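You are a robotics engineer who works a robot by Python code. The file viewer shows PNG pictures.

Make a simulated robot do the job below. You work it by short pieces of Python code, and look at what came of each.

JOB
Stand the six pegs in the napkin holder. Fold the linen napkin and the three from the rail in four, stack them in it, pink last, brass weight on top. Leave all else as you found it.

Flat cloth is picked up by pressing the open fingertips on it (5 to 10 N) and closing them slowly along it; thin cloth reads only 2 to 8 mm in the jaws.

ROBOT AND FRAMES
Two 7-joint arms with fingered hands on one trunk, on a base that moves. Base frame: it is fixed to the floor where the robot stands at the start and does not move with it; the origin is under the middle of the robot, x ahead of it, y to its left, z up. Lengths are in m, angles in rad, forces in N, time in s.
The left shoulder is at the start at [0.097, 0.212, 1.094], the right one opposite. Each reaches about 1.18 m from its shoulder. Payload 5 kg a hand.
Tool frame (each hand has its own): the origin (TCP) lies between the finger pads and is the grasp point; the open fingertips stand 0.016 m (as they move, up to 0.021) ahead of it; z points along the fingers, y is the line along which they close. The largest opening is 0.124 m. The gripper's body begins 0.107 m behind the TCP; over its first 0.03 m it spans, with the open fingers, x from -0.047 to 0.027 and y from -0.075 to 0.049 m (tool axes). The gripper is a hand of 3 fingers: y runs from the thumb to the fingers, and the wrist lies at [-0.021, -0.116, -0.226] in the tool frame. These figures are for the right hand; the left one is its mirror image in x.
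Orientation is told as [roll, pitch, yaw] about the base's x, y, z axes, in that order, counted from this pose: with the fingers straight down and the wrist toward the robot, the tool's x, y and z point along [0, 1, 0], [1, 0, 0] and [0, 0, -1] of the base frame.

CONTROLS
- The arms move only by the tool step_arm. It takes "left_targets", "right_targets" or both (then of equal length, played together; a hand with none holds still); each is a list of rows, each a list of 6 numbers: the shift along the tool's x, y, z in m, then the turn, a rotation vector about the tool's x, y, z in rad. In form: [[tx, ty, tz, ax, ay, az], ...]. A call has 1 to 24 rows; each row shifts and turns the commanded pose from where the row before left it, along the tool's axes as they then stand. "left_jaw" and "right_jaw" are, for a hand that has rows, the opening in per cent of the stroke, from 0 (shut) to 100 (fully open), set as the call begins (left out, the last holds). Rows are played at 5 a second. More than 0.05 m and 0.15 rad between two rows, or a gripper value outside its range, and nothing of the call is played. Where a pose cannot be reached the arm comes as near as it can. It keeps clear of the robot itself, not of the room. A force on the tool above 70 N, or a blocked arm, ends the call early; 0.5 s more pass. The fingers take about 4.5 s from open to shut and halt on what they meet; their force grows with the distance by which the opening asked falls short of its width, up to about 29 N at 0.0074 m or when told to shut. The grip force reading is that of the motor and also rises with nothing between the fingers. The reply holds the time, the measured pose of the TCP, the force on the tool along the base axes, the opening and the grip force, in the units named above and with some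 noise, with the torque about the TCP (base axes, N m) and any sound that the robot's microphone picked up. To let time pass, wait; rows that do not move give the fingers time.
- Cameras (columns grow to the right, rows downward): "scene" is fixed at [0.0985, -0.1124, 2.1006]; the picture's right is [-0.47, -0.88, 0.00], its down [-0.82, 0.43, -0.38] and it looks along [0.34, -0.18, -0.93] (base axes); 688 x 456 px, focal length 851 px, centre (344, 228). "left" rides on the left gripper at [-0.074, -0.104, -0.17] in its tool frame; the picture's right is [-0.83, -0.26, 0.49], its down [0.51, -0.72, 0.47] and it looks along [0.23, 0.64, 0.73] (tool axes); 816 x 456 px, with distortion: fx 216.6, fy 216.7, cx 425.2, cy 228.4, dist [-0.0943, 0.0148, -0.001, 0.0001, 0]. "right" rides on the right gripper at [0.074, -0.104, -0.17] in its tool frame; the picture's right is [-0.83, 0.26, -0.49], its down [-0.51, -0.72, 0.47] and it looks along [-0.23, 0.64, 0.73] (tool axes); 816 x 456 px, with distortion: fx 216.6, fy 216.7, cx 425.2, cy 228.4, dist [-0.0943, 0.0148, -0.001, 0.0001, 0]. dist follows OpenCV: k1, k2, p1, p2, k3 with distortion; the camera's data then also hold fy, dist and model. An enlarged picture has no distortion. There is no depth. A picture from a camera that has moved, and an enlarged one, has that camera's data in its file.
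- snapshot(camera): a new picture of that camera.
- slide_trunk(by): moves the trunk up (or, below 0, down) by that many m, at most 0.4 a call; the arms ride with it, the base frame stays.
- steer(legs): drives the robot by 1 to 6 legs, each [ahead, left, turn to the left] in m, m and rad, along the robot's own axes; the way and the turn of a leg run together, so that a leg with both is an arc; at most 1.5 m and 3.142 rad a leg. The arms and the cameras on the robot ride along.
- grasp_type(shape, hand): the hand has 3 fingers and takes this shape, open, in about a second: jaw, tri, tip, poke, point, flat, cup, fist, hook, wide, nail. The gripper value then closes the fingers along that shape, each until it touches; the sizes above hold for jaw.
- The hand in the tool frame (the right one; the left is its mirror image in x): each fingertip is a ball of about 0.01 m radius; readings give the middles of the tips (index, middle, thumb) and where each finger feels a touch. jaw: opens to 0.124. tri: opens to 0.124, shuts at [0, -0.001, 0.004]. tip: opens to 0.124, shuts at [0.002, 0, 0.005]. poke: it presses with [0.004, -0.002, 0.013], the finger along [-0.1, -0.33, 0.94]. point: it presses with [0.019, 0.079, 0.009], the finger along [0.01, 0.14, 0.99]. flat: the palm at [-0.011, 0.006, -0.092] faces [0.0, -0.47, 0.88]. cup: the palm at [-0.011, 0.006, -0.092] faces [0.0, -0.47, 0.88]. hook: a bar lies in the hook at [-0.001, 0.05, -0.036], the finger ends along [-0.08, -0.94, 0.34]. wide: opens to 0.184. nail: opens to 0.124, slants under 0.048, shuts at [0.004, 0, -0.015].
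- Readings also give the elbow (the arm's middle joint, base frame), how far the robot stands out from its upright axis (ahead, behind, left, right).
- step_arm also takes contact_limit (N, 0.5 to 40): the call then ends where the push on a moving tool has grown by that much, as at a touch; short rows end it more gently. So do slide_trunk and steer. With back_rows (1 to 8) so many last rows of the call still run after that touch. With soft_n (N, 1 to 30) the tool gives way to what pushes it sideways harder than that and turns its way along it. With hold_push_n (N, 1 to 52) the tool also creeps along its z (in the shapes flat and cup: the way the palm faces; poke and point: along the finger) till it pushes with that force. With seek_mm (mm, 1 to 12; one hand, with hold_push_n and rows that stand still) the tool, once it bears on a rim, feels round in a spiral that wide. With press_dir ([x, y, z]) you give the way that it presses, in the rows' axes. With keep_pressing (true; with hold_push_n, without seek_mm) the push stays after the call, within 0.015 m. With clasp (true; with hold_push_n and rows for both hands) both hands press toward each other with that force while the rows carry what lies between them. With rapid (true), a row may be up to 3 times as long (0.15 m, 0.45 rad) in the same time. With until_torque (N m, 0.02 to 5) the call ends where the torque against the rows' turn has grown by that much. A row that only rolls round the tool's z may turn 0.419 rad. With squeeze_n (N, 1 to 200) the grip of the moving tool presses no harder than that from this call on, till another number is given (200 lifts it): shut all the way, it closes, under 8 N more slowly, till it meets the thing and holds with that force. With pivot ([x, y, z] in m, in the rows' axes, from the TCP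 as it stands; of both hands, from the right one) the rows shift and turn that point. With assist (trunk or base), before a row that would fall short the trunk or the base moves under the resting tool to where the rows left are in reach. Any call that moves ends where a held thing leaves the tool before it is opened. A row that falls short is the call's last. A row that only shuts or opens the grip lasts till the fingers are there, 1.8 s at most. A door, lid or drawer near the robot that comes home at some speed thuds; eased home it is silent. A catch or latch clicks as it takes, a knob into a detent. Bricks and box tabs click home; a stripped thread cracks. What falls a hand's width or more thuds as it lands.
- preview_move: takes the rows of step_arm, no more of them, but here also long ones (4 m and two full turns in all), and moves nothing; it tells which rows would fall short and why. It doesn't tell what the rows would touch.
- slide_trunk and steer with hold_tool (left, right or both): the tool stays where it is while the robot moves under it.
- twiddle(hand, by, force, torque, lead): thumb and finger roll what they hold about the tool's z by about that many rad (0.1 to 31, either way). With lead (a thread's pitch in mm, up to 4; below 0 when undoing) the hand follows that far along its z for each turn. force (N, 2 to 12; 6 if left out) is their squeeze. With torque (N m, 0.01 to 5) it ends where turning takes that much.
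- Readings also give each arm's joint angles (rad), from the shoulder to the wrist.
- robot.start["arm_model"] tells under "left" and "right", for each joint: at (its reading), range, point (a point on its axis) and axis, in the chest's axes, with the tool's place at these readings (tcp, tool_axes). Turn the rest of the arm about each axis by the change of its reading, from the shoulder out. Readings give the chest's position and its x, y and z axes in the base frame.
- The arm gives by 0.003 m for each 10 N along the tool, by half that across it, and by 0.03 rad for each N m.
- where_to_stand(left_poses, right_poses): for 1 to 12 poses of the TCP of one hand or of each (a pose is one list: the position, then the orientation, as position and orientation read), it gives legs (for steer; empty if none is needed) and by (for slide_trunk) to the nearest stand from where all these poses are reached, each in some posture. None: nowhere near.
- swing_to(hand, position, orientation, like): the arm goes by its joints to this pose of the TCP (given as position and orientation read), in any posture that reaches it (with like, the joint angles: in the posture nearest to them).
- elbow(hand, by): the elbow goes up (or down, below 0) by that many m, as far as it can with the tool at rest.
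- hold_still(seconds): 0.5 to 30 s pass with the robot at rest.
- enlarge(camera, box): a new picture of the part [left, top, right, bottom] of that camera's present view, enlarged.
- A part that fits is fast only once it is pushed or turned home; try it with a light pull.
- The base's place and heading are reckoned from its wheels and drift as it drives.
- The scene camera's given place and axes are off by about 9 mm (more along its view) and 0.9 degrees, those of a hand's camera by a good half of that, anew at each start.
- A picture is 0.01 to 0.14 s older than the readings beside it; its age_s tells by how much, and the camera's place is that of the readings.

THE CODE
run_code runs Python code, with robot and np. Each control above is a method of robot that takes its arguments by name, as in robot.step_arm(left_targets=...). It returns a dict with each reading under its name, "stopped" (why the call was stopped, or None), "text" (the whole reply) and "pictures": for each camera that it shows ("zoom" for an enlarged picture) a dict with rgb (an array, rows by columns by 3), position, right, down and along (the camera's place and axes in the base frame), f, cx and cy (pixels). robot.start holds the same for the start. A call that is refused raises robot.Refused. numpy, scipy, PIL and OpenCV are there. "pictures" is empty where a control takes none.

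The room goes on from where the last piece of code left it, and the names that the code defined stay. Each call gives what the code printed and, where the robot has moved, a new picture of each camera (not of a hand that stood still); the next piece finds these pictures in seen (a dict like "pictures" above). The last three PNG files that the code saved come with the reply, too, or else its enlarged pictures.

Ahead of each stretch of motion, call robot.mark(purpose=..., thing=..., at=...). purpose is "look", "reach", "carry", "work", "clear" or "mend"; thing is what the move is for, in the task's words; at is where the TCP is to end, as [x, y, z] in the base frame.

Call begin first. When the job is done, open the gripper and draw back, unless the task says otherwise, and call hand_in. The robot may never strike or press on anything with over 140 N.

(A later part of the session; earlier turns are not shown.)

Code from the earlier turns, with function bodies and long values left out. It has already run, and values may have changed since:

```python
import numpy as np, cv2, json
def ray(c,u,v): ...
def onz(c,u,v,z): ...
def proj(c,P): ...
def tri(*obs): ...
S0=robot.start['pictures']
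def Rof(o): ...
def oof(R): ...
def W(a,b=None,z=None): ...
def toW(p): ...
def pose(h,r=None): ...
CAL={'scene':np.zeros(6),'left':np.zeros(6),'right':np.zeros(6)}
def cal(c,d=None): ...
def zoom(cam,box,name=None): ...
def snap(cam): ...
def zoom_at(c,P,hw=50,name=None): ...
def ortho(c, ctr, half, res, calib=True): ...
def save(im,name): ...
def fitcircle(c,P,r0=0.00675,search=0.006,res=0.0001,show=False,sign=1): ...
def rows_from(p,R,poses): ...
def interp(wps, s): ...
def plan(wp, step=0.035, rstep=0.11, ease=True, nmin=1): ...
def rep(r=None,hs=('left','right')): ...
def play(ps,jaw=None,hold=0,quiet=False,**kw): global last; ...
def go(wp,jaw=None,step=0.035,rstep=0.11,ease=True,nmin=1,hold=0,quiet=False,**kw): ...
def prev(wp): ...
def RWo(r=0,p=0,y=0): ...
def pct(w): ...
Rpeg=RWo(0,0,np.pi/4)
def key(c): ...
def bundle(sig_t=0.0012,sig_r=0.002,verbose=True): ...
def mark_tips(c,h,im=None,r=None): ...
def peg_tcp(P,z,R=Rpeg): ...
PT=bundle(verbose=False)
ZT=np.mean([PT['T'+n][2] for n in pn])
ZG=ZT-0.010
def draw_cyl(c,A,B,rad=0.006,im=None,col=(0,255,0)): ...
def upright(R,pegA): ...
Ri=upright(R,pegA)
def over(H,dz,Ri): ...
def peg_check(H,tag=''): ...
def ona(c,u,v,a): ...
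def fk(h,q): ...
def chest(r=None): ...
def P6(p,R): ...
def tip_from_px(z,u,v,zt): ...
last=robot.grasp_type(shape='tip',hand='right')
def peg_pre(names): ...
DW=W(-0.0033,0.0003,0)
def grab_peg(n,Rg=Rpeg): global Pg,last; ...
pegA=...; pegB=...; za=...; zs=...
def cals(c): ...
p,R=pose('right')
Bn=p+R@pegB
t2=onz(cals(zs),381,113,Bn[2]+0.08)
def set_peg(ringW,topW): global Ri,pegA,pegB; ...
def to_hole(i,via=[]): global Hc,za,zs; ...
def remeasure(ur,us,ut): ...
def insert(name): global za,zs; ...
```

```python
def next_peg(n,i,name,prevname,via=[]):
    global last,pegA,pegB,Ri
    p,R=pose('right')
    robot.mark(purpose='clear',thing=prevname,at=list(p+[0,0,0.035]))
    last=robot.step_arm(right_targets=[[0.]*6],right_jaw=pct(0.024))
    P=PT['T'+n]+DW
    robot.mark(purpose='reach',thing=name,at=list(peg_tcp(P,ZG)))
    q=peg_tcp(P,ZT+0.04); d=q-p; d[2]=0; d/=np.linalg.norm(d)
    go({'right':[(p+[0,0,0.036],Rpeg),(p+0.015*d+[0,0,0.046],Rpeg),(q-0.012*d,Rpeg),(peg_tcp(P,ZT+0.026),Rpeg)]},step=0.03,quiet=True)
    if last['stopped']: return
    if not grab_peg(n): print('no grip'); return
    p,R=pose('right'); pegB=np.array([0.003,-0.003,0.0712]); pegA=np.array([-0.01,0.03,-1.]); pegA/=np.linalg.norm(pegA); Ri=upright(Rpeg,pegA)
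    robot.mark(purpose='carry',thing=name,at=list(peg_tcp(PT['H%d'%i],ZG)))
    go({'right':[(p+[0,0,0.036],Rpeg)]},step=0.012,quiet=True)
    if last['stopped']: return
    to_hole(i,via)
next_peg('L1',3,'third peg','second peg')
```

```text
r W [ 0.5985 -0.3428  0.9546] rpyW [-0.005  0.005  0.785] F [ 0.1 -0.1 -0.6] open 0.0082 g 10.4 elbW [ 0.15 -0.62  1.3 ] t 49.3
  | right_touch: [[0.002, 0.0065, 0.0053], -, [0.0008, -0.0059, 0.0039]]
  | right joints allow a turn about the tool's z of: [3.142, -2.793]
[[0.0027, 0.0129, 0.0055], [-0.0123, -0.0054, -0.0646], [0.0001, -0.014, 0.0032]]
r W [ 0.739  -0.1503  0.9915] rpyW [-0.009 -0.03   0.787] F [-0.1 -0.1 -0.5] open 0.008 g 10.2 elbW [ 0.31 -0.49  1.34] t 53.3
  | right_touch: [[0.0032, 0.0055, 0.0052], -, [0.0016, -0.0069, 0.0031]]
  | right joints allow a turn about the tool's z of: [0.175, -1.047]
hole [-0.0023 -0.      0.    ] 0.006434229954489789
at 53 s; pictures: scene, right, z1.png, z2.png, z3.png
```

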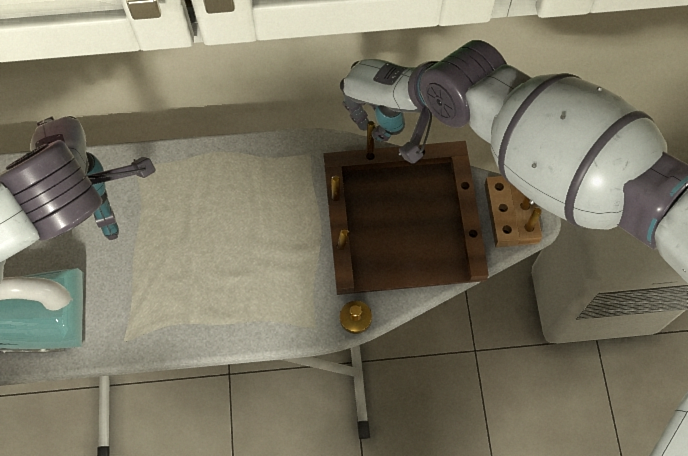

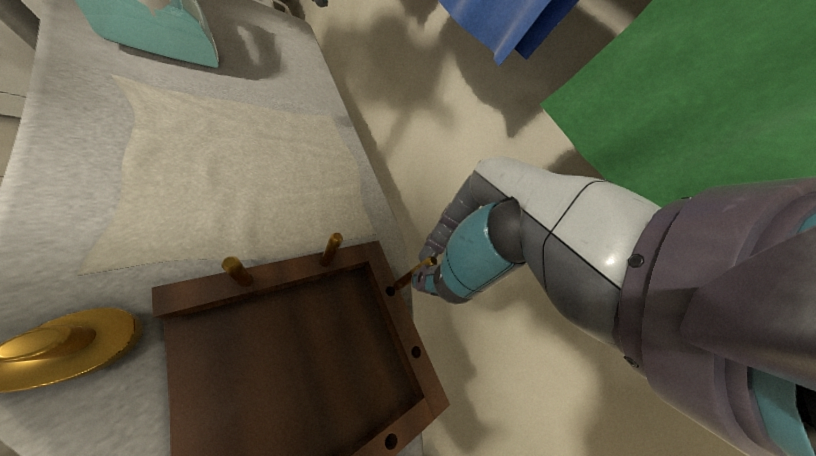

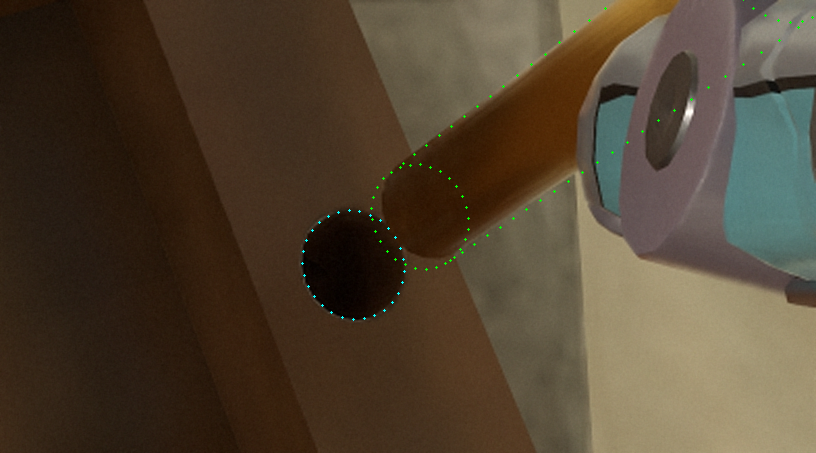

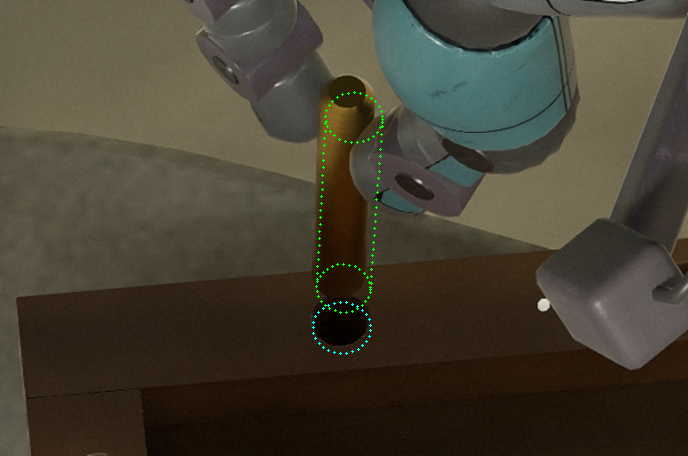

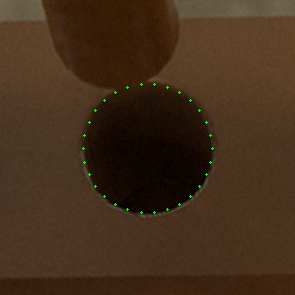

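```python
pegB[2]-=0.001
remeasure((430,207),(340,271),(348,93))
d=insert('third peg')
if d<-0.015: next_peg('R3',4,'fourth peg','third peg')
```

```text
ring [ 0.7377 -0.1488  0.9232] [ 0.7373 -0.1485  0.9232] was [ 0.7367 -0.1493  0.9212] top [ 0.7389 -0.1482  1.0012]
pegB [ 0.0027 -0.002   0.0702] pegA [-0.0212  0.0476 -0.9986]
STOPPED: stopped in row 11 (right hand): the force on the tool changed by as much as was asked; the commanded pose now lies on the row's line, as far along as the tool got
r W [ 0.7366 -0.1511  0.9554] rpyW [-0.021 -0.049  0.787] F [ 0.1 -0.3 -0.2] open 0.008 g 9.8 elbW [ 0.32 -0.49  1.33] t 56.1
  | right_touch: [[0.0027, 0.0062, 0.0061], -, [0.0006, -0.0062, 0.0047]]
  | right joints allow a turn about the tool's z of: [0.175, -1.047]
  | stopped in row 11 (right hand): the force on the tool changed by as much as was asked; the commanded pose now lies on the row's line, as far along as the tool got
tip depth -0.01834858974154363
r W [ 0.6711 -0.3766  0.9543] rpyW [0.002 0.    0.778] F [ 0.3 -0.1  0. ] open 0.008 g 10.0 elbW [ 0.19 -0.6   1.29] t 64.3
  | right_touch: [[0.002, 0.0073, 0.0046], -, [0.0007, -0.0053, 0.0033]]
  | right joints allow a turn about the tool's z of: [3.316, -2.443]
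[[0.003, 0.0132, 0.0051], [-0.0124, -0.0056, -0.0657], [-0.0001, -0.0137, 0.003]]
r W [ 0.74   -0.2308  0.9915] rpyW [-0.005 -0.033  0.787] F [-0.3 -0.2 -0.9] open 0.008 g 10.0 elbW [ 0.28 -0.52  1.32] t 67.7
  | right_touch: [[0.0014, 0.0065, 0.0048], -, [0.0003, -0.004, 0.0038]]
  | right joints allow a turn about the tool's z of: [0.349, -1.222]
hole [-0.0027 -0.0001  0.    ] 0.006490436734694703
at 68 s; pictures: scene, right, z1.png, z2.png, z3.png
```

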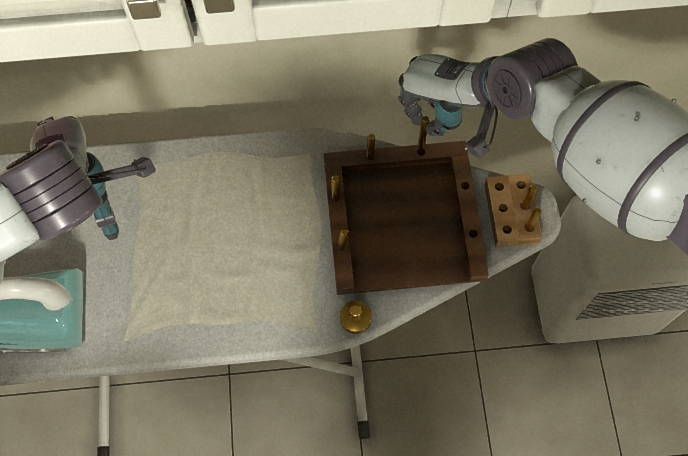

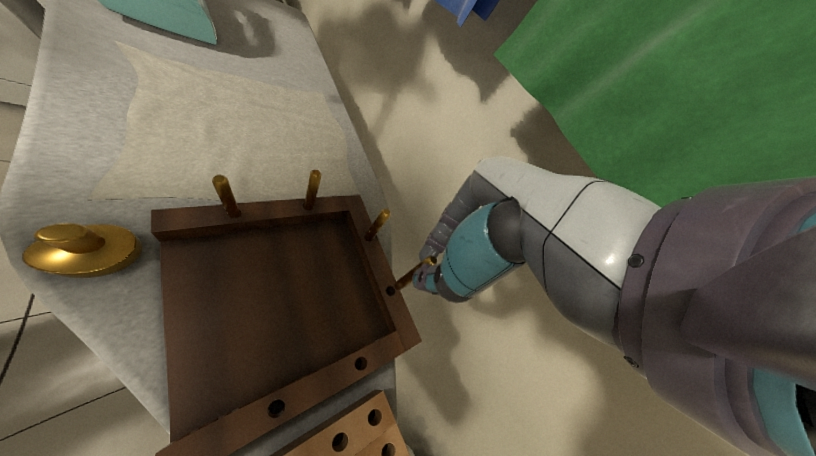

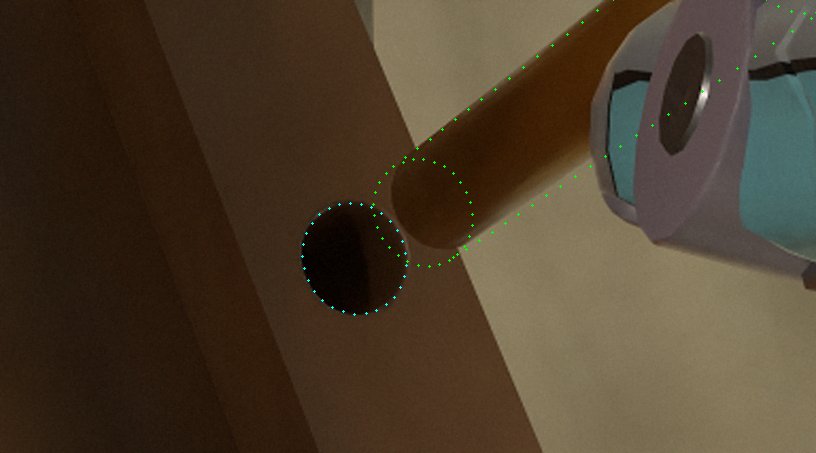

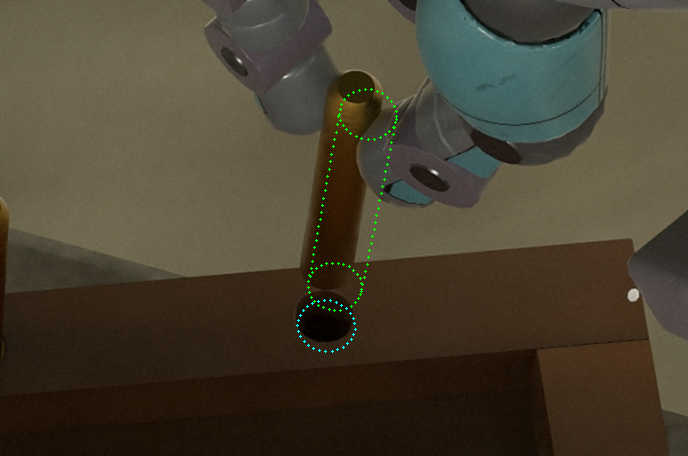

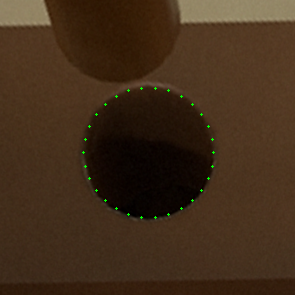

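```python
pegB[2]-=0.0015
remeasure((440,196),(328,264),(356,86))
d=insert('fourth peg')
if d<-0.015: next_peg('R2',5,'fifth peg','fourth peg')
```

```text
ring [ 0.7394 -0.2285  0.9237] [ 0.7394 -0.2279  0.9237] was [ 0.7376 -0.2294  0.9217] top [ 0.7407 -0.2275  1.0017]
pegB [ 0.0023 -0.0011  0.0698] pegA [-0.0127  0.0482 -0.9988]
STOPPED: stopped in row 11 (right hand): the force on the tool changed by as much as was asked; the commanded pose now lies on the row's line, as far along as the tool got
r W [ 0.7379 -0.2306  0.9556] rpyW [-0.019 -0.046  0.789] F [-0.2 -0.5  0.3] open 0.008 g 10.0 elbW [ 0.29 -0.52  1.31] t 70.4
  | right_touch: [[0.0016, 0.0061, 0.0052], -, [0.0009, -0.0048, 0.0043]]
  | right joints allow a turn about the tool's z of: [0.175, -1.222]
  | stopped in row 11 (right hand): the force on the tool changed by as much as was asked; the commanded pose now lies on the row's line, as far along as the tool got
tip depth -0.01770304446368376
r W [ 0.6355 -0.3775  0.9542] rpyW [-0.002 -0.005  0.788] F [-0.2 -0.1  0. ] open 0.0099 g 9.9 elbW [ 0.16 -0.61  1.29] t 78.1
  | right_touch: [[0.0035, 0.0073, 0.0037], -, [0.0026, -0.005, 0.0038]]
  | right joints allow a turn about the tool's z of: [3.316, -2.618]
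[[0.0032, 0.0141, 0.0045], [-0.0116, -0.0043, -0.0649], [-0.0003, -0.0134, 0.003]]
r W [ 0.6765 -0.2912  0.9905] rpyW [-0.01  -0.023  0.787] F [ 0.1 -0.3 -0.7] open 0.0099 g 10.2 elbW [ 0.22 -0.58  1.32] t 81.2
  | right_touch: [[0.0031, 0.0074, 0.0035], -, [0.0017, -0.0049, 0.0045]]
  | right joints allow a turn about the tool's z of: [3.142, -2.443]
hole [-0.0033  0.      0.    ] 0.006445660044111871
at 81 s; pictures: scene, right, z1.png, z2.png, z3.png
```

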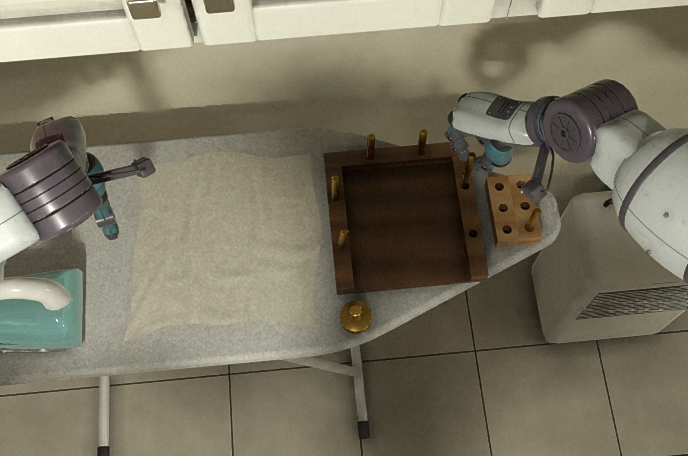

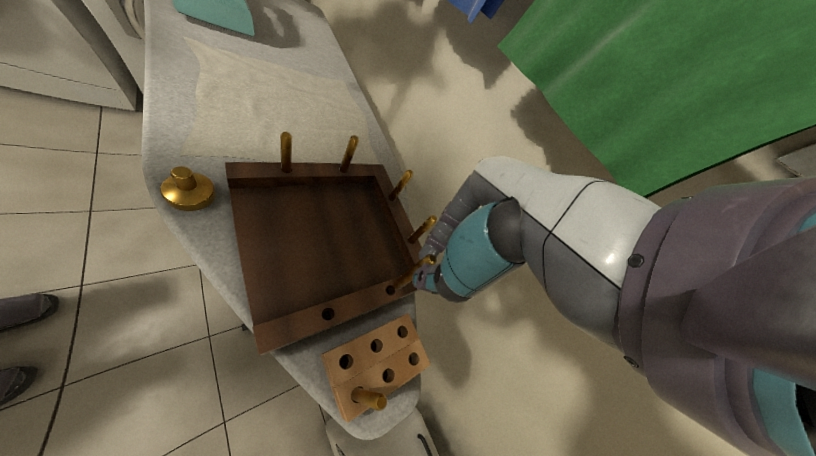

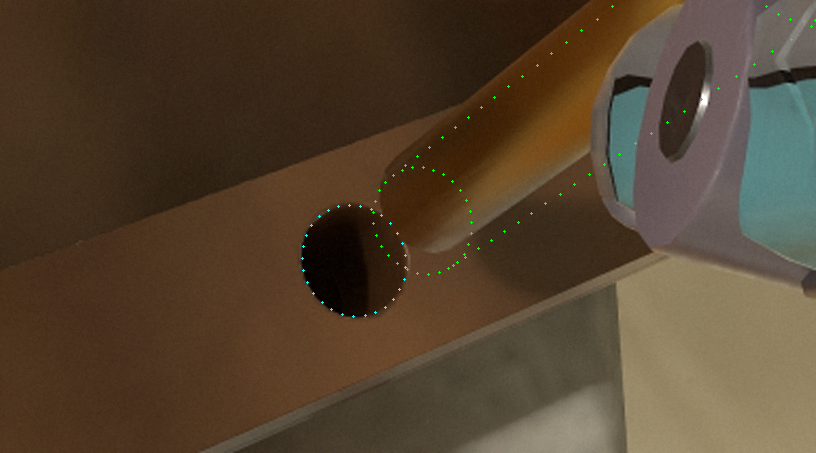

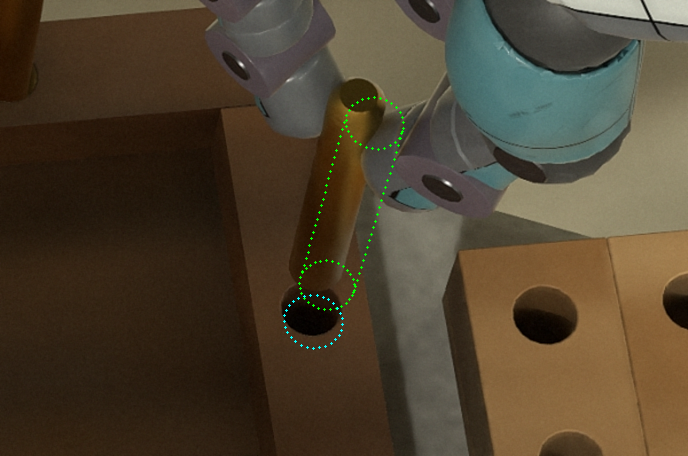

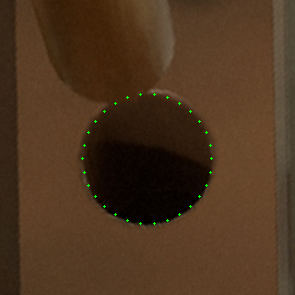

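```python
pegB[2]-=0.001
remeasure((428,200),(316,265),(358,95))
d=insert('fifth peg')
if d<-0.015: next_peg('R1',6,'sixth peg','fifth peg')
```

```text
ring [ 0.6749 -0.2888  0.9222] [ 0.6753 -0.2883  0.9222] was [ 0.6739 -0.2906  0.9202] top [ 0.6773 -0.287   1.0002]
pegB [ 0.0036 -0.0011  0.0702] pegA [-0.0176  0.0529 -0.9984]
STOPPED: stopped in row 11 (right hand): the force on the tool changed by as much as was asked; the commanded pose now lies on the row's line, as far along as the tool got
r W [ 0.6743 -0.2928  0.9551] rpyW [-0.017 -0.056  0.787] F [ 0.1 -0.3  0.5] open 0.0101 g 10.1 elbW [ 0.22 -0.58  1.31] t 84.0
  | right_touch: [[0.0021, 0.0069, 0.0039], -, [0.0027, -0.005, 0.0039]]
  | right joints allow a turn about the tool's z of: [0.175, -2.793]
  | stopped in row 11 (right hand): the force on the tool changed by as much as was asked; the commanded pose now lies on the row's line, as far along as the tool got
tip depth -0.018703112405014433
r W [ 0.6008 -0.378   0.954 ] rpyW [-0.002 -0.002  0.78 ] F [-0.1 -0.1 -0.2] open 0.0103 g 10.2 elbW [ 0.13 -0.63  1.3 ] t 91.6
  | right_touch: [[0.0036, 0.0075, 0.0042], -, [0.0026, -0.0041, 0.0045]]
  | right joints allow a turn about the tool's z of: [3.142, -2.793]
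[[0.0029, 0.0149, 0.0042], [-0.0128, -0.0041, -0.0667], [-0.0006, -0.0126, 0.0021]]
r W [ 0.597  -0.2923  0.9907] rpyW [-0.012 -0.031  0.789] F [-0.5 -0.1 -0.7] open 0.0103 g 9.9 elbW [ 0.15 -0.61  1.32] t 94.6
  | right_touch: [[0.004, 0.0076, 0.0042], -, [0.003, -0.0047, 0.0041]]
  | right joints allow a turn about the tool's z of: [2.967, -2.967]
hole [-0.0033  0.0004  0.    ] 0.00642889525733489
at 95 s; pictures: scene, right, z1.png, z2.png, z3.png
```

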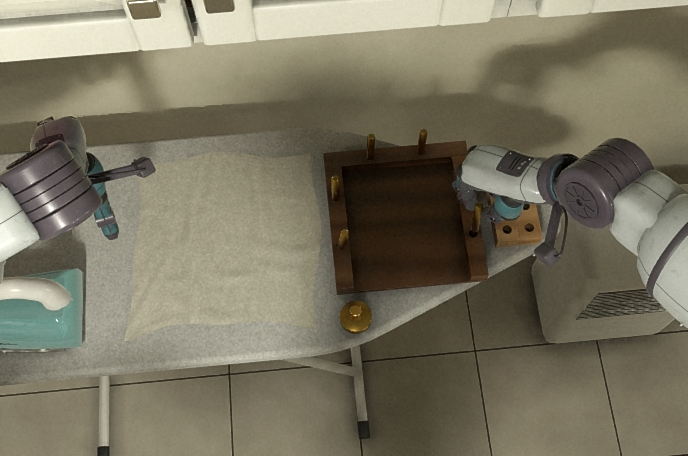

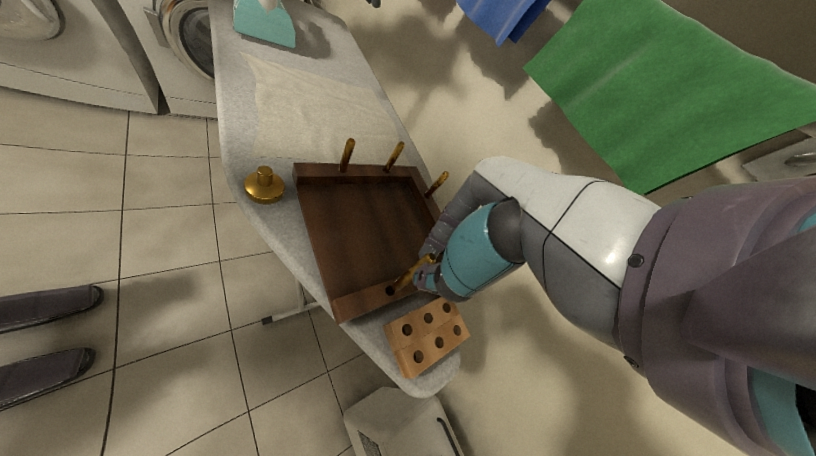

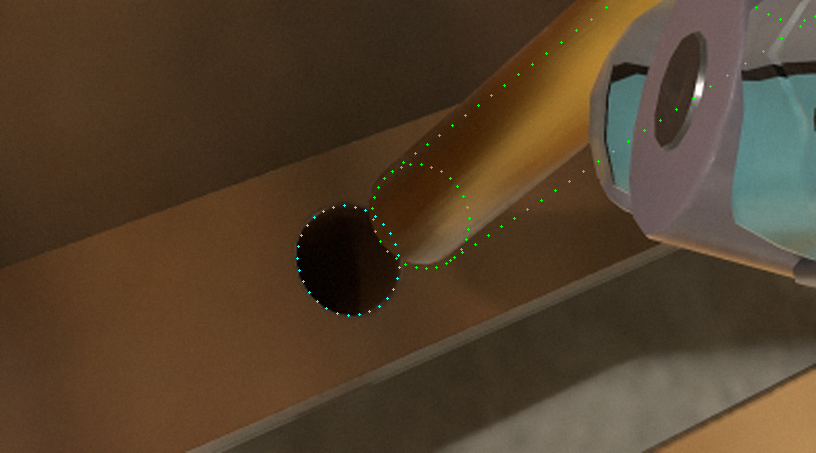

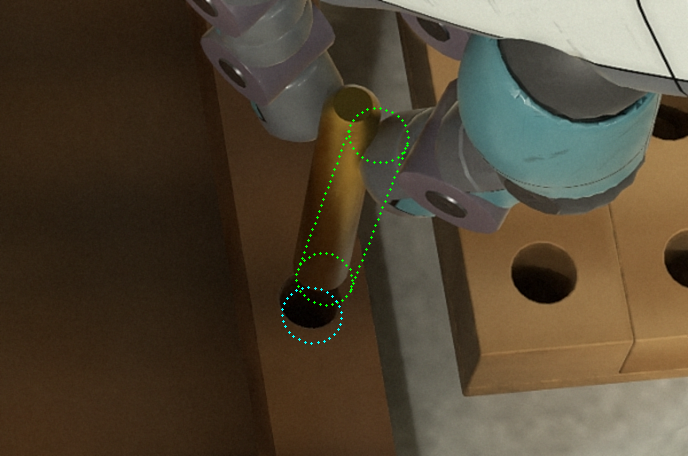

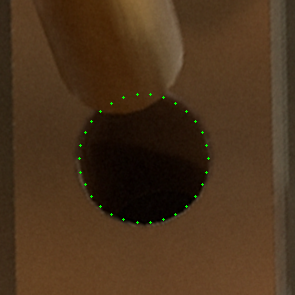

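```python
pegB[2]-=0.001
remeasure((419,212),(321,266),(354,104))
d=insert('sixth peg')
if d<-0.015:
    p,R=pose('right')
    robot.mark(purpose='clear',thing='sixth peg',at=list(p+[0,0,0.06]))
    last=robot.step_arm(right_targets=[[0.]*6],right_jaw=pct(0.026))
    go({'right':[(p+[0,0,0.036],Rpeg),(p+W(-0.01,0.02,0.07),RWo(0,0,0.6))]},step=0.025)
    CAL['scene'][:3]+=np.stack([S0['scene'][k] for k in ('right','down','along')])@W(-0.003,0.0001,0); DW0=DW.copy(); DW=np.zeros(3)
    for k in PT: PT[k]=PT[k]+W(-0.003,0.0001,0)
    ZB=0.879
    def grid(im,A,B,st=0.05):
        im=im.copy(); res=A[0]-A[1]
        for a in np.arange(np.ceil(A[-1]/st)*st,A[0],st):
            y=int(round((A[0]-a)/res)); cv2.putText(im,'%.2f'%a,(2,y-2),0,0.4,(255,255,0),1)
            for b in np.arange(np.ceil(B[-1]/st)*st,B[0],st):
                x=int(round((B[0]-b)/res)); cv2.drawMarker(im,(x,y),(255,255,0),cv2.MARKER_CROSS,5,1)
        for b in np.arange(np.ceil(B[-1]/st)*st,B[0],st):
            cv2.putText(im,'%.2f'%b,(int((B[0]-b)/res)-14,im.shape[0]-4),0,0.4,(255,255,0),1)
        return im
    def top(cam='scene',ctr=(0.62,0.085),half=(0.2,0.2),z=None,res=0.0005,name='z1.png',gain=1.3,c=None):
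        z=ZB+0.002 if z is None else z
        if c is None:
            c0=S0['scene'] if cam=='scene' else snap(cam)
            cs=np.array([[ctr[0]+i*half[0],ctr[1]+j*half[1],z] for i in (-1,0,1) for j in (-1,0,1)])
            uv=proj(cal(c0),W(cs)); H_,W_=c0['rgb'].shape[:2]
            lo=np.maximum(uv.min(0),0); hi=np.minimum(uv.max(0),[W_,H_])
            c=zoom(cam,[*lo,*hi])
        im,A,B=ortho(c,[*ctr,z],half,res); im=np.clip(im*gain,0,255).astype(np.uint8)
        if name: save(grid(im,A,B),name)
        return c
    top(); top(ctr=(0.63,-0.22),half=(0.18,0.2),z=0.9035,name='z2.png')
    zoom('right',[150,100,520,400],'z3.png')
```

```text
ring [ 0.5942 -0.291   0.9224] [ 0.5943 -0.2905  0.9224] was [ 0.5948 -0.2914  0.9204] top [ 0.5984 -0.2867  1.0004]
pegB [ 0.0037 -0.0033  0.0702] pegA [-0.0147  0.1014 -0.9947]
STOPPED: stopped in row 11 (right hand): the force on the tool changed by as much as was asked; the commanded pose now lies on the row's line, as far along as the tool got
r W [ 0.5932 -0.2955  0.9554] rpyW [-0.017 -0.099  0.789] F [0.1 0.1 0.4] open 0.0099 g 10.4 elbW [ 0.15 -0.62  1.3 ] t 97.3
  | right_touch: [[0.0032, 0.0075, 0.0041], -, [0.003, -0.0047, 0.004]]
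  | right joints allow a turn about the tool's z of: [0.0, -2.967]
  | stopped in row 11 (right hand): the force on the tool changed by as much as was asked; the commanded pose now lies on the row's line, as far along as the tool got
tip depth -0.018564863538655163
r W [ 0.583  -0.2751  1.0257] rpyW [ 0.002 -0.004  0.597] F [-0.3  0.3 -0.7] open 0.0275 g 0.0 elbW [ 0.15 -0.61  1.35] t 100.4
  | right joints allow a turn about the tool's z of: [2.793, -3.142]
at 100 s; pictures: scene, right, z1.png, z2.png, z3.png
```

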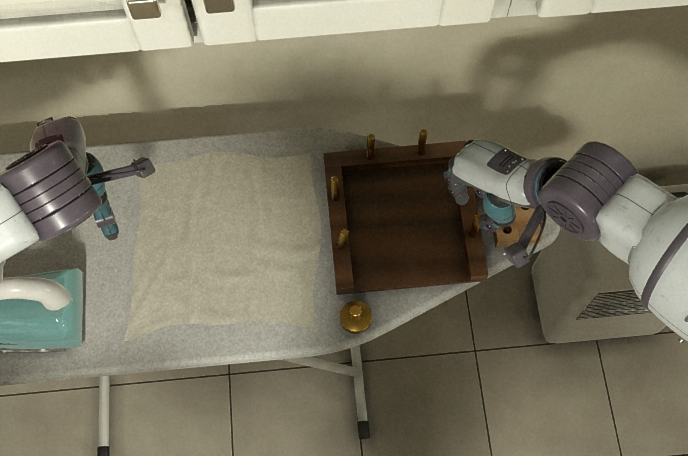

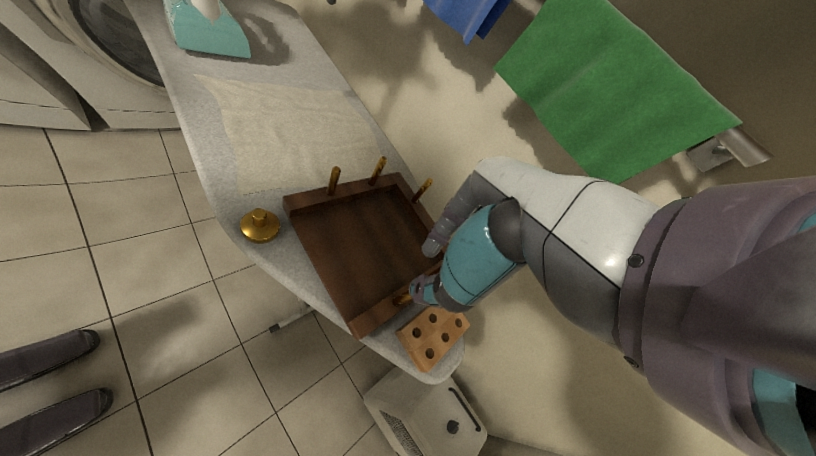

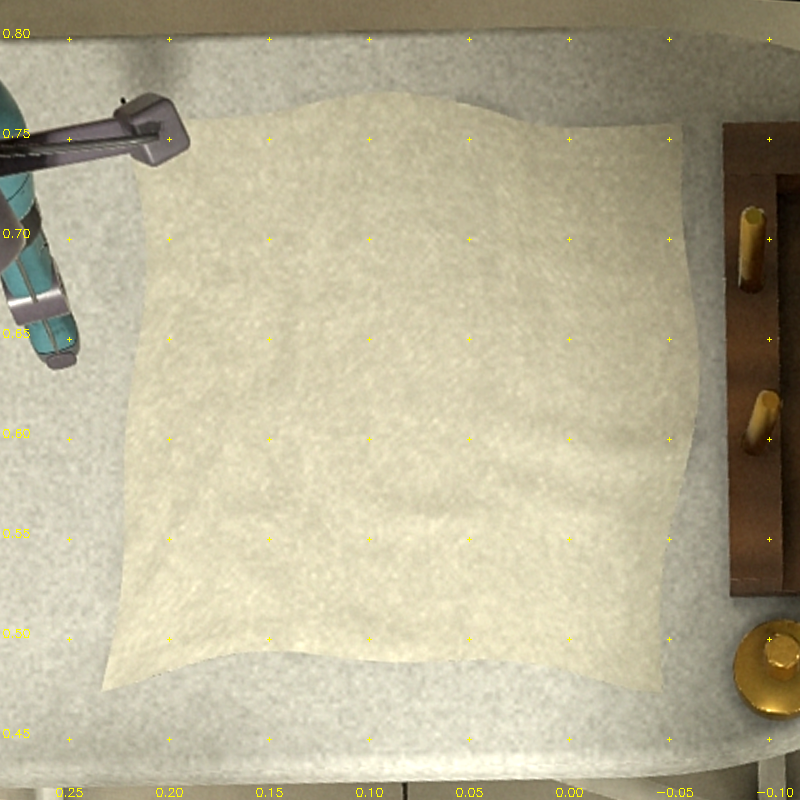

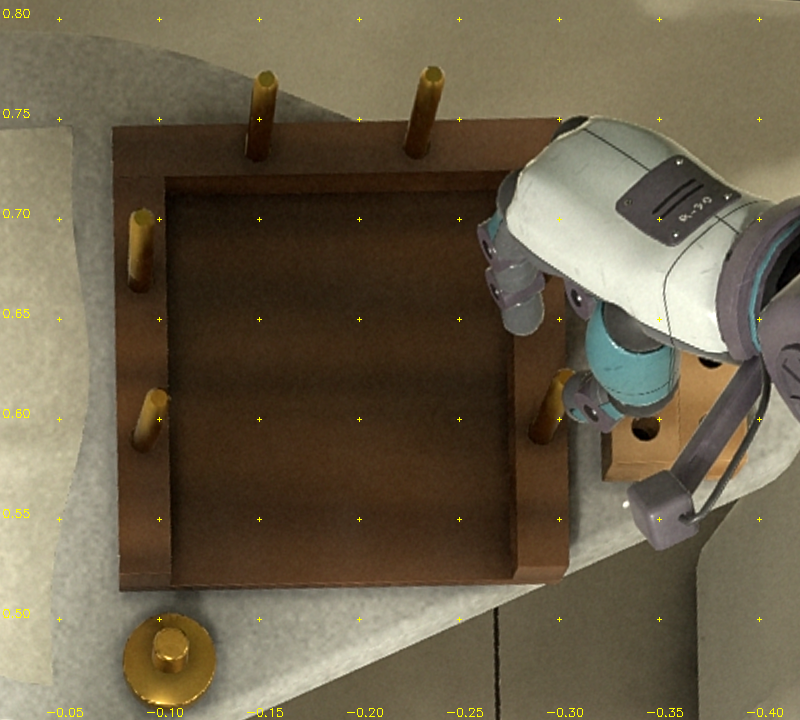

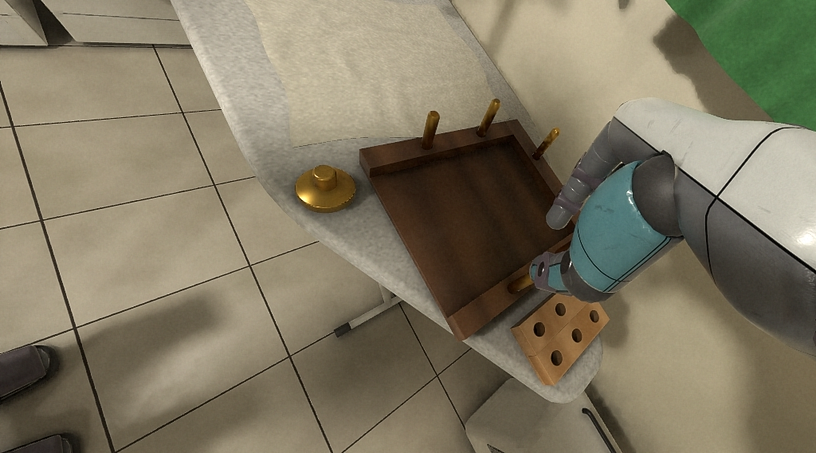

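```python
R00=RWo(0,0,0)
robot.mark(purpose='reach',thing='linen napkin, middle line',at=list(W(0.619,-0.035,0.895)))
last=robot.grasp_type(shape='jaw',hand='right')
wp={'right':[(W(0.61,-0.10,1.02),RWo(0,0,0.15)),(W(0.619,-0.035,0.99),R00),(W(0.619,-0.035,0.92),R00)],
    'left':[(W(0.635,0.225,1.0),RWo(0,0,0.15)),(W(0.622,0.20,0.97),R00),(W(0.622,0.20,0.92),R00)]}
r=prev(wp)
if 'short' not in r['text']:
    go(wp,jaw={'right':pct(0.045),'left':pct(0.045)},step=0.02,rstep=0.06,hold=1)
    print(last['left_fingertips'],last['right_fingertips'])
    zs=zoom('scene',[90,130,390,330]); save(mark_tips(zs,'left',mark_tips(zs,'right')),'z1.png')
    zl=zoom('left',[340,170,520,350]); save(mark_tips(zl,'left'),'z2.png')
    zr=zoom('right',[330,170,510,350]); save(mark_tips(zr,'right'),'z3.png')
```

```text
every row is in reach
left fingertips at the last pose, as now bent (base frame): [[0.712, -0.096, 0.916], [0.723, -0.073, 0.915], [0.584, -0.032, 0.918]]
right fingertips at the last pose, as now bent (base frame): [[0.625, -0.295, 0.915], [0.612, -0.317, 0.914], [0.489, -0.247, 0.917]]
r W [ 0.6181 -0.0365  0.9187] rpyW [-0.005  0.002  0.   ] F [ 0.1  0.2 -0.1] open 0.0451 g 0.1 elbW [ 0.36 -0.43  1.33] t 105.4
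l W [0.6217 0.2    0.92  ] rpyW [ 0.003  0.    -0.   ] F [-0.   0.3 -0.1] open 0.0445 g 0.0 elbW [0.27 0.59 1.2 ] t 105.4
  | left joints allow a turn about the tool's z of: [3.84, -1.92]
  | right joints allow a turn about the tool's z of: [0.349, -0.873]
[[-0.0075, 0.0313, 0.0049], [0.0152, 0.0319, 0.0048], [0.0005, -0.0329, 0.0043]] [[0.0083, 0.0325, 0.005], [-0.0154, 0.0317, 0.0054], [-0.0005, -0.0331, 0.004]]
at 105 s; pictures: scene, right, left, z1.png, z2.png, z3.png
```

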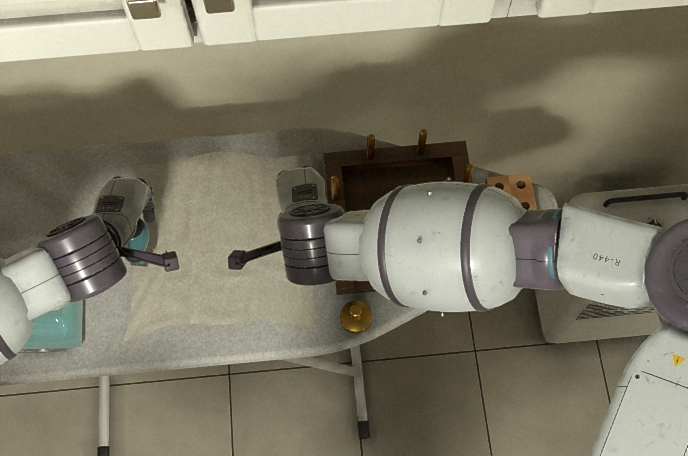

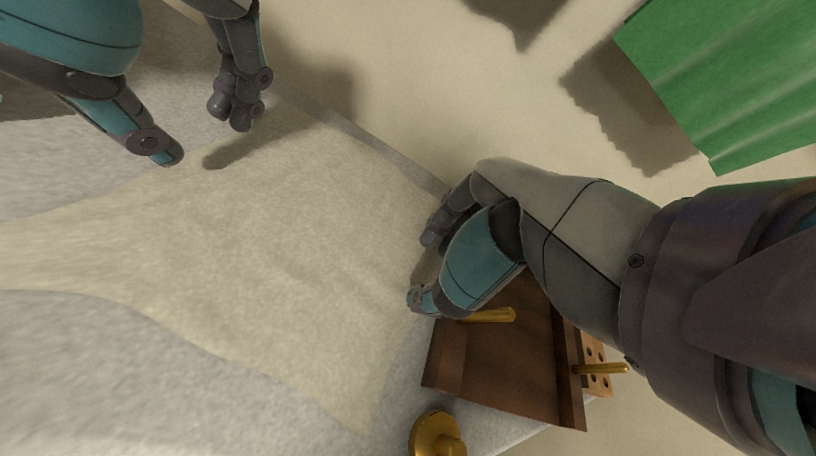

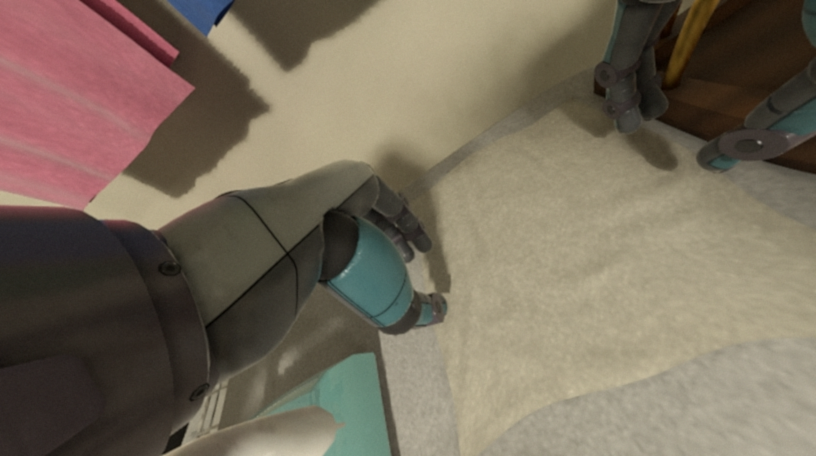

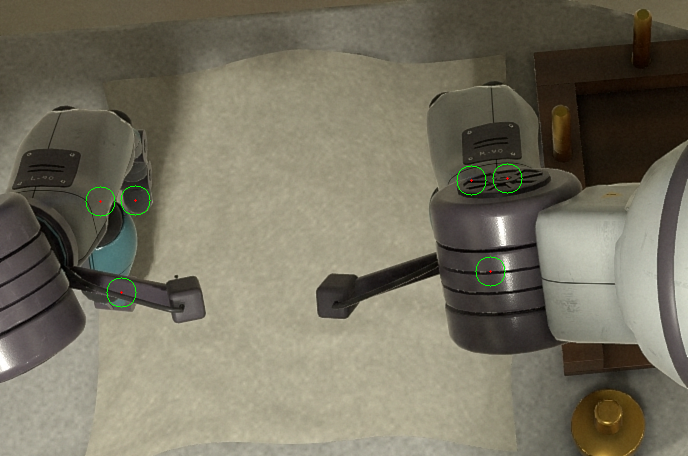

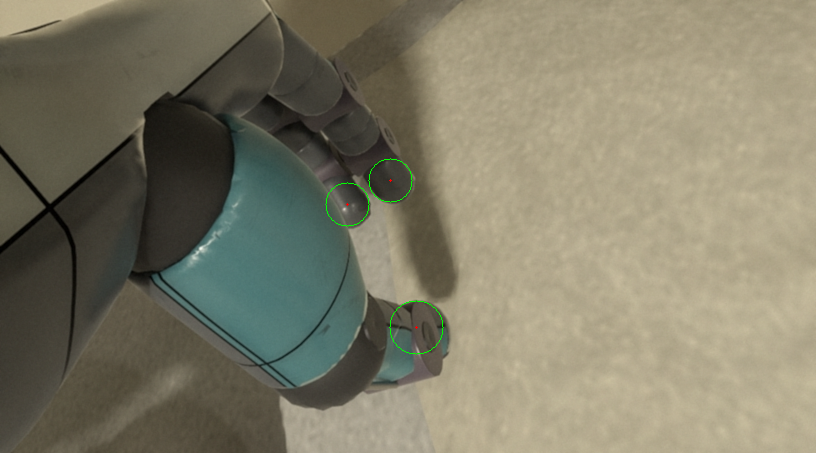

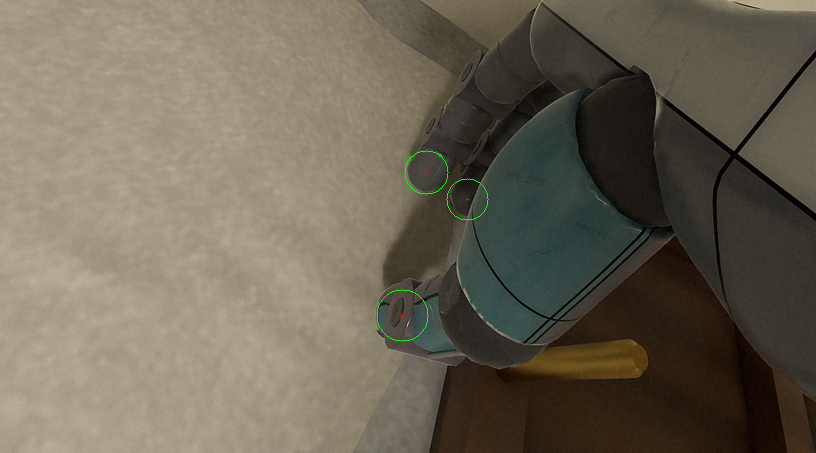

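```python
cl=snap('left');cr=snap('right')
top(c=cl,name='z1.png',gain=1.1); top(c=cr,name='z2.png',gain=1.1)
z=zoom('right',[100,40,300,200]); im=mark_tips(z,'left'); z_=zoom('left',[570,50,790,200]); im2=mark_tips(z_,'right'); save(np.vstack([im,im2]),'z3.png')
```

```text
at 105 s; pictures: z1.png, z2.png, z3.png
```

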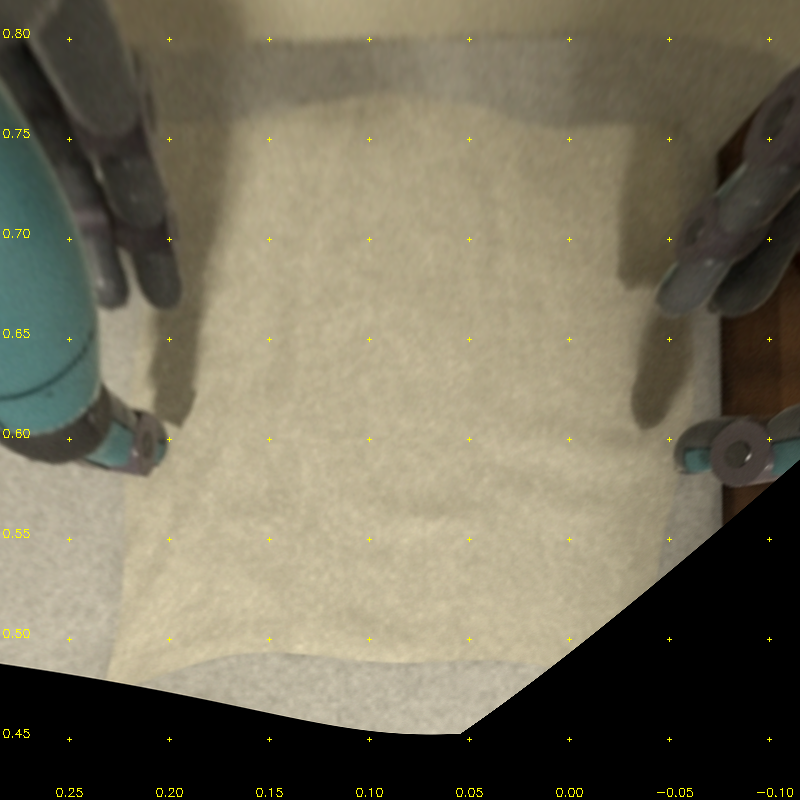

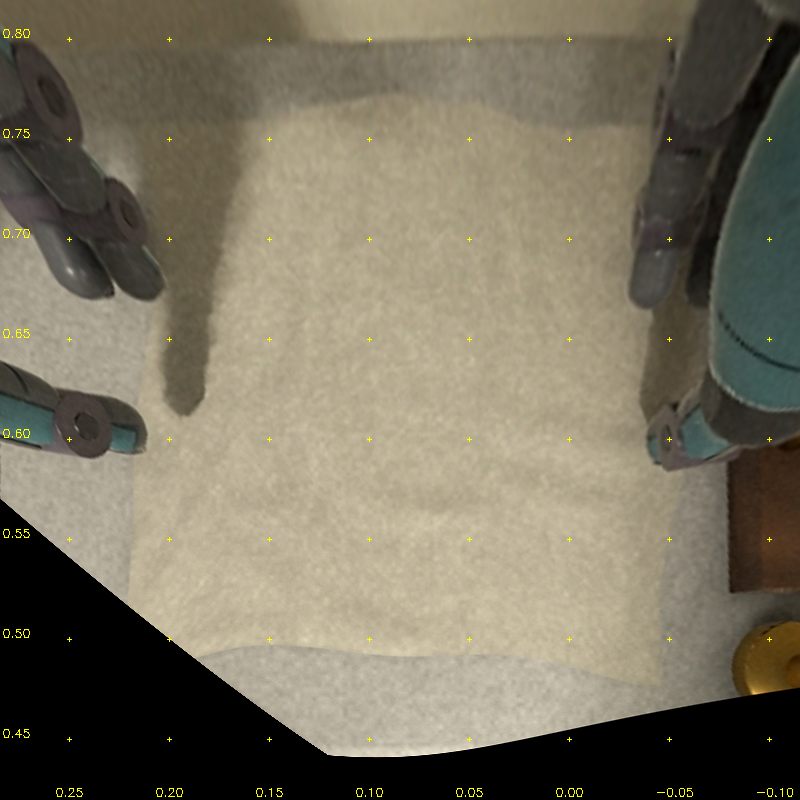

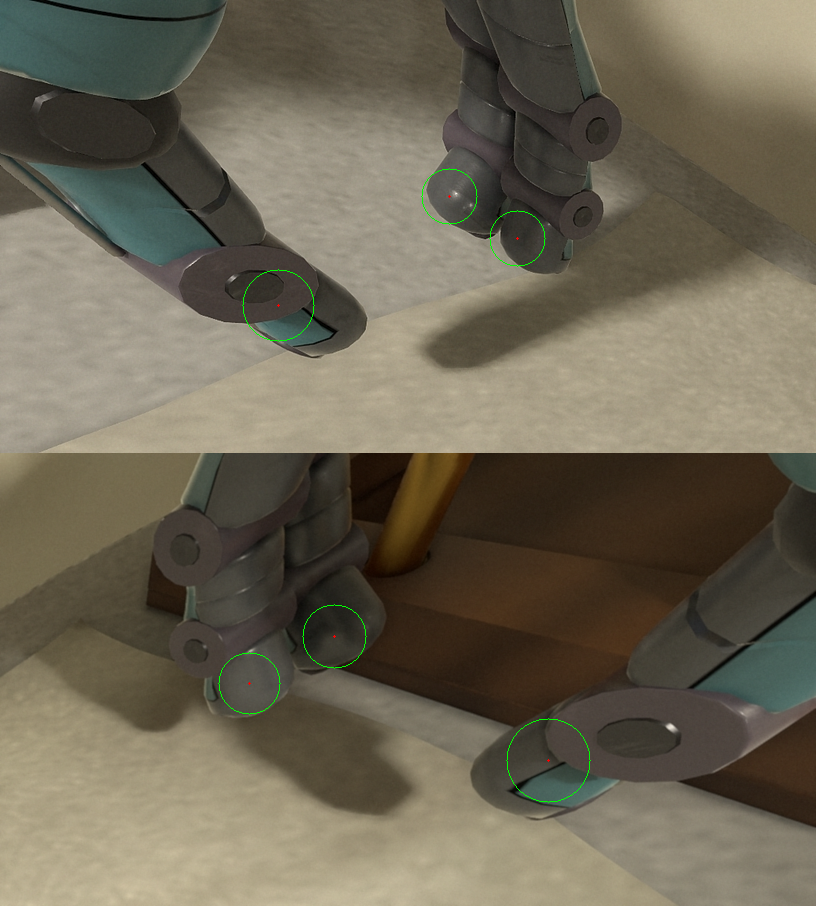

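```python
go({'right':[(W(0.6195,-0.035,0.899),R00)],'left':[(W(0.622,0.198,0.899),R00)]},step=0.008,contact_limit=5)
robot.mark(purpose='work',thing='linen napkin, pinch the first fold',at=list(W(0.6195,-0.035,0.894)))
Z6=[[0.]*6]
last=robot.step_arm(left_targets=Z6*4,right_targets=Z6*4,hold_push_n=6,squeeze_n=200); rep()
def sides(name='z3.png',hw=75):
    ims=[]
    for cam,h in (('right','left'),('left','right')):
        c=snap(cam); ims.append(zoom_at(c,pose(h)[0]+[0,0,-0.015],hw*1.6)['rgb'])
    save(np.vstack(ims),name)
sides('z1.png')
last=robot.step_arm(left_targets=Z6*10,right_targets=Z6*10,left_jaw=0,right_jaw=0,hold_push_n=6); rep()
print(last['left_fingertips'],last['right_fingertips'])
sides('z2.png'); top(name='z3.png')
```

```text
r W [ 0.6196 -0.0345  0.8987] rpyW [0.004 0.002 0.   ] F [-0.5 -0.2 -0.1] open 0.0451 g 0.1 elbW [ 0.36 -0.43  1.32] t 106.8
l W [0.622  0.1983 0.8988] rpyW [ 0.003  0.    -0.   ] F [0.  0.  0.2] open 0.0445 g 0.0 elbW [0.28 0.59 1.19] t 106.8
  | left joints allow a turn about the tool's z of: [3.84, -1.92]
  | right joints allow a turn about the tool's z of: [0.349, -0.698]
l W [0.622  0.1982 0.893 ] rpyW [ 0.002  0.    -0.   ] F [-0.4  0.8  6.6] open 0.0454 g 0.1 elbW [0.28 0.59 1.19] t 108.1
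r W [ 0.6192 -0.0343  0.8913] rpyW [ 0.005  0.004 -0.   ] F [ 0.  -0.5  4.8] open 0.0454 g 0.0 elbW [ 0.36 -0.43  1.31] t 108.1
  | left_touch: [-, -, [-0.0051, -0.0385, 0.0168]]
  | right_touch: [-, -, [0.0048, -0.0381, 0.0153]]
  | left joints allow a turn about the tool's z of: [3.84, -1.92]
  | right joints allow a turn about the tool's z of: [0.349, -0.698]
l W [0.6217 0.1981 0.8929] rpyW [ 0.002 -0.004 -0.   ] F [ 0.5 -1.4  6.1] open 0.0 g 29.0 elbW [0.28 0.59 1.19] t 112.9
r W [ 0.6193 -0.0329  0.892 ] rpyW [ 0.005 -0.002  0.   ] F [0.6 1.7 5.4] open 0.0 g 29.4 elbW [ 0.36 -0.43  1.31] t 112.9
  | left joints allow a turn about the tool's z of: [3.84, -1.92]
  | right joints allow a turn about the tool's z of: [0.349, -0.698]
[[-0.0074, 0.0038, 0.0051], [0.016, -0.0007, 0.004], [0.0021, -0.0053, 0.0028]] [[0.0089, 0.0028, 0.0052], [-0.0154, 0.0002, 0.004], [-0.0015, -0.0062, 0.0029]]
at 113 s; pictures: scene, right, left, z1.png, z2.png, z3.png
```

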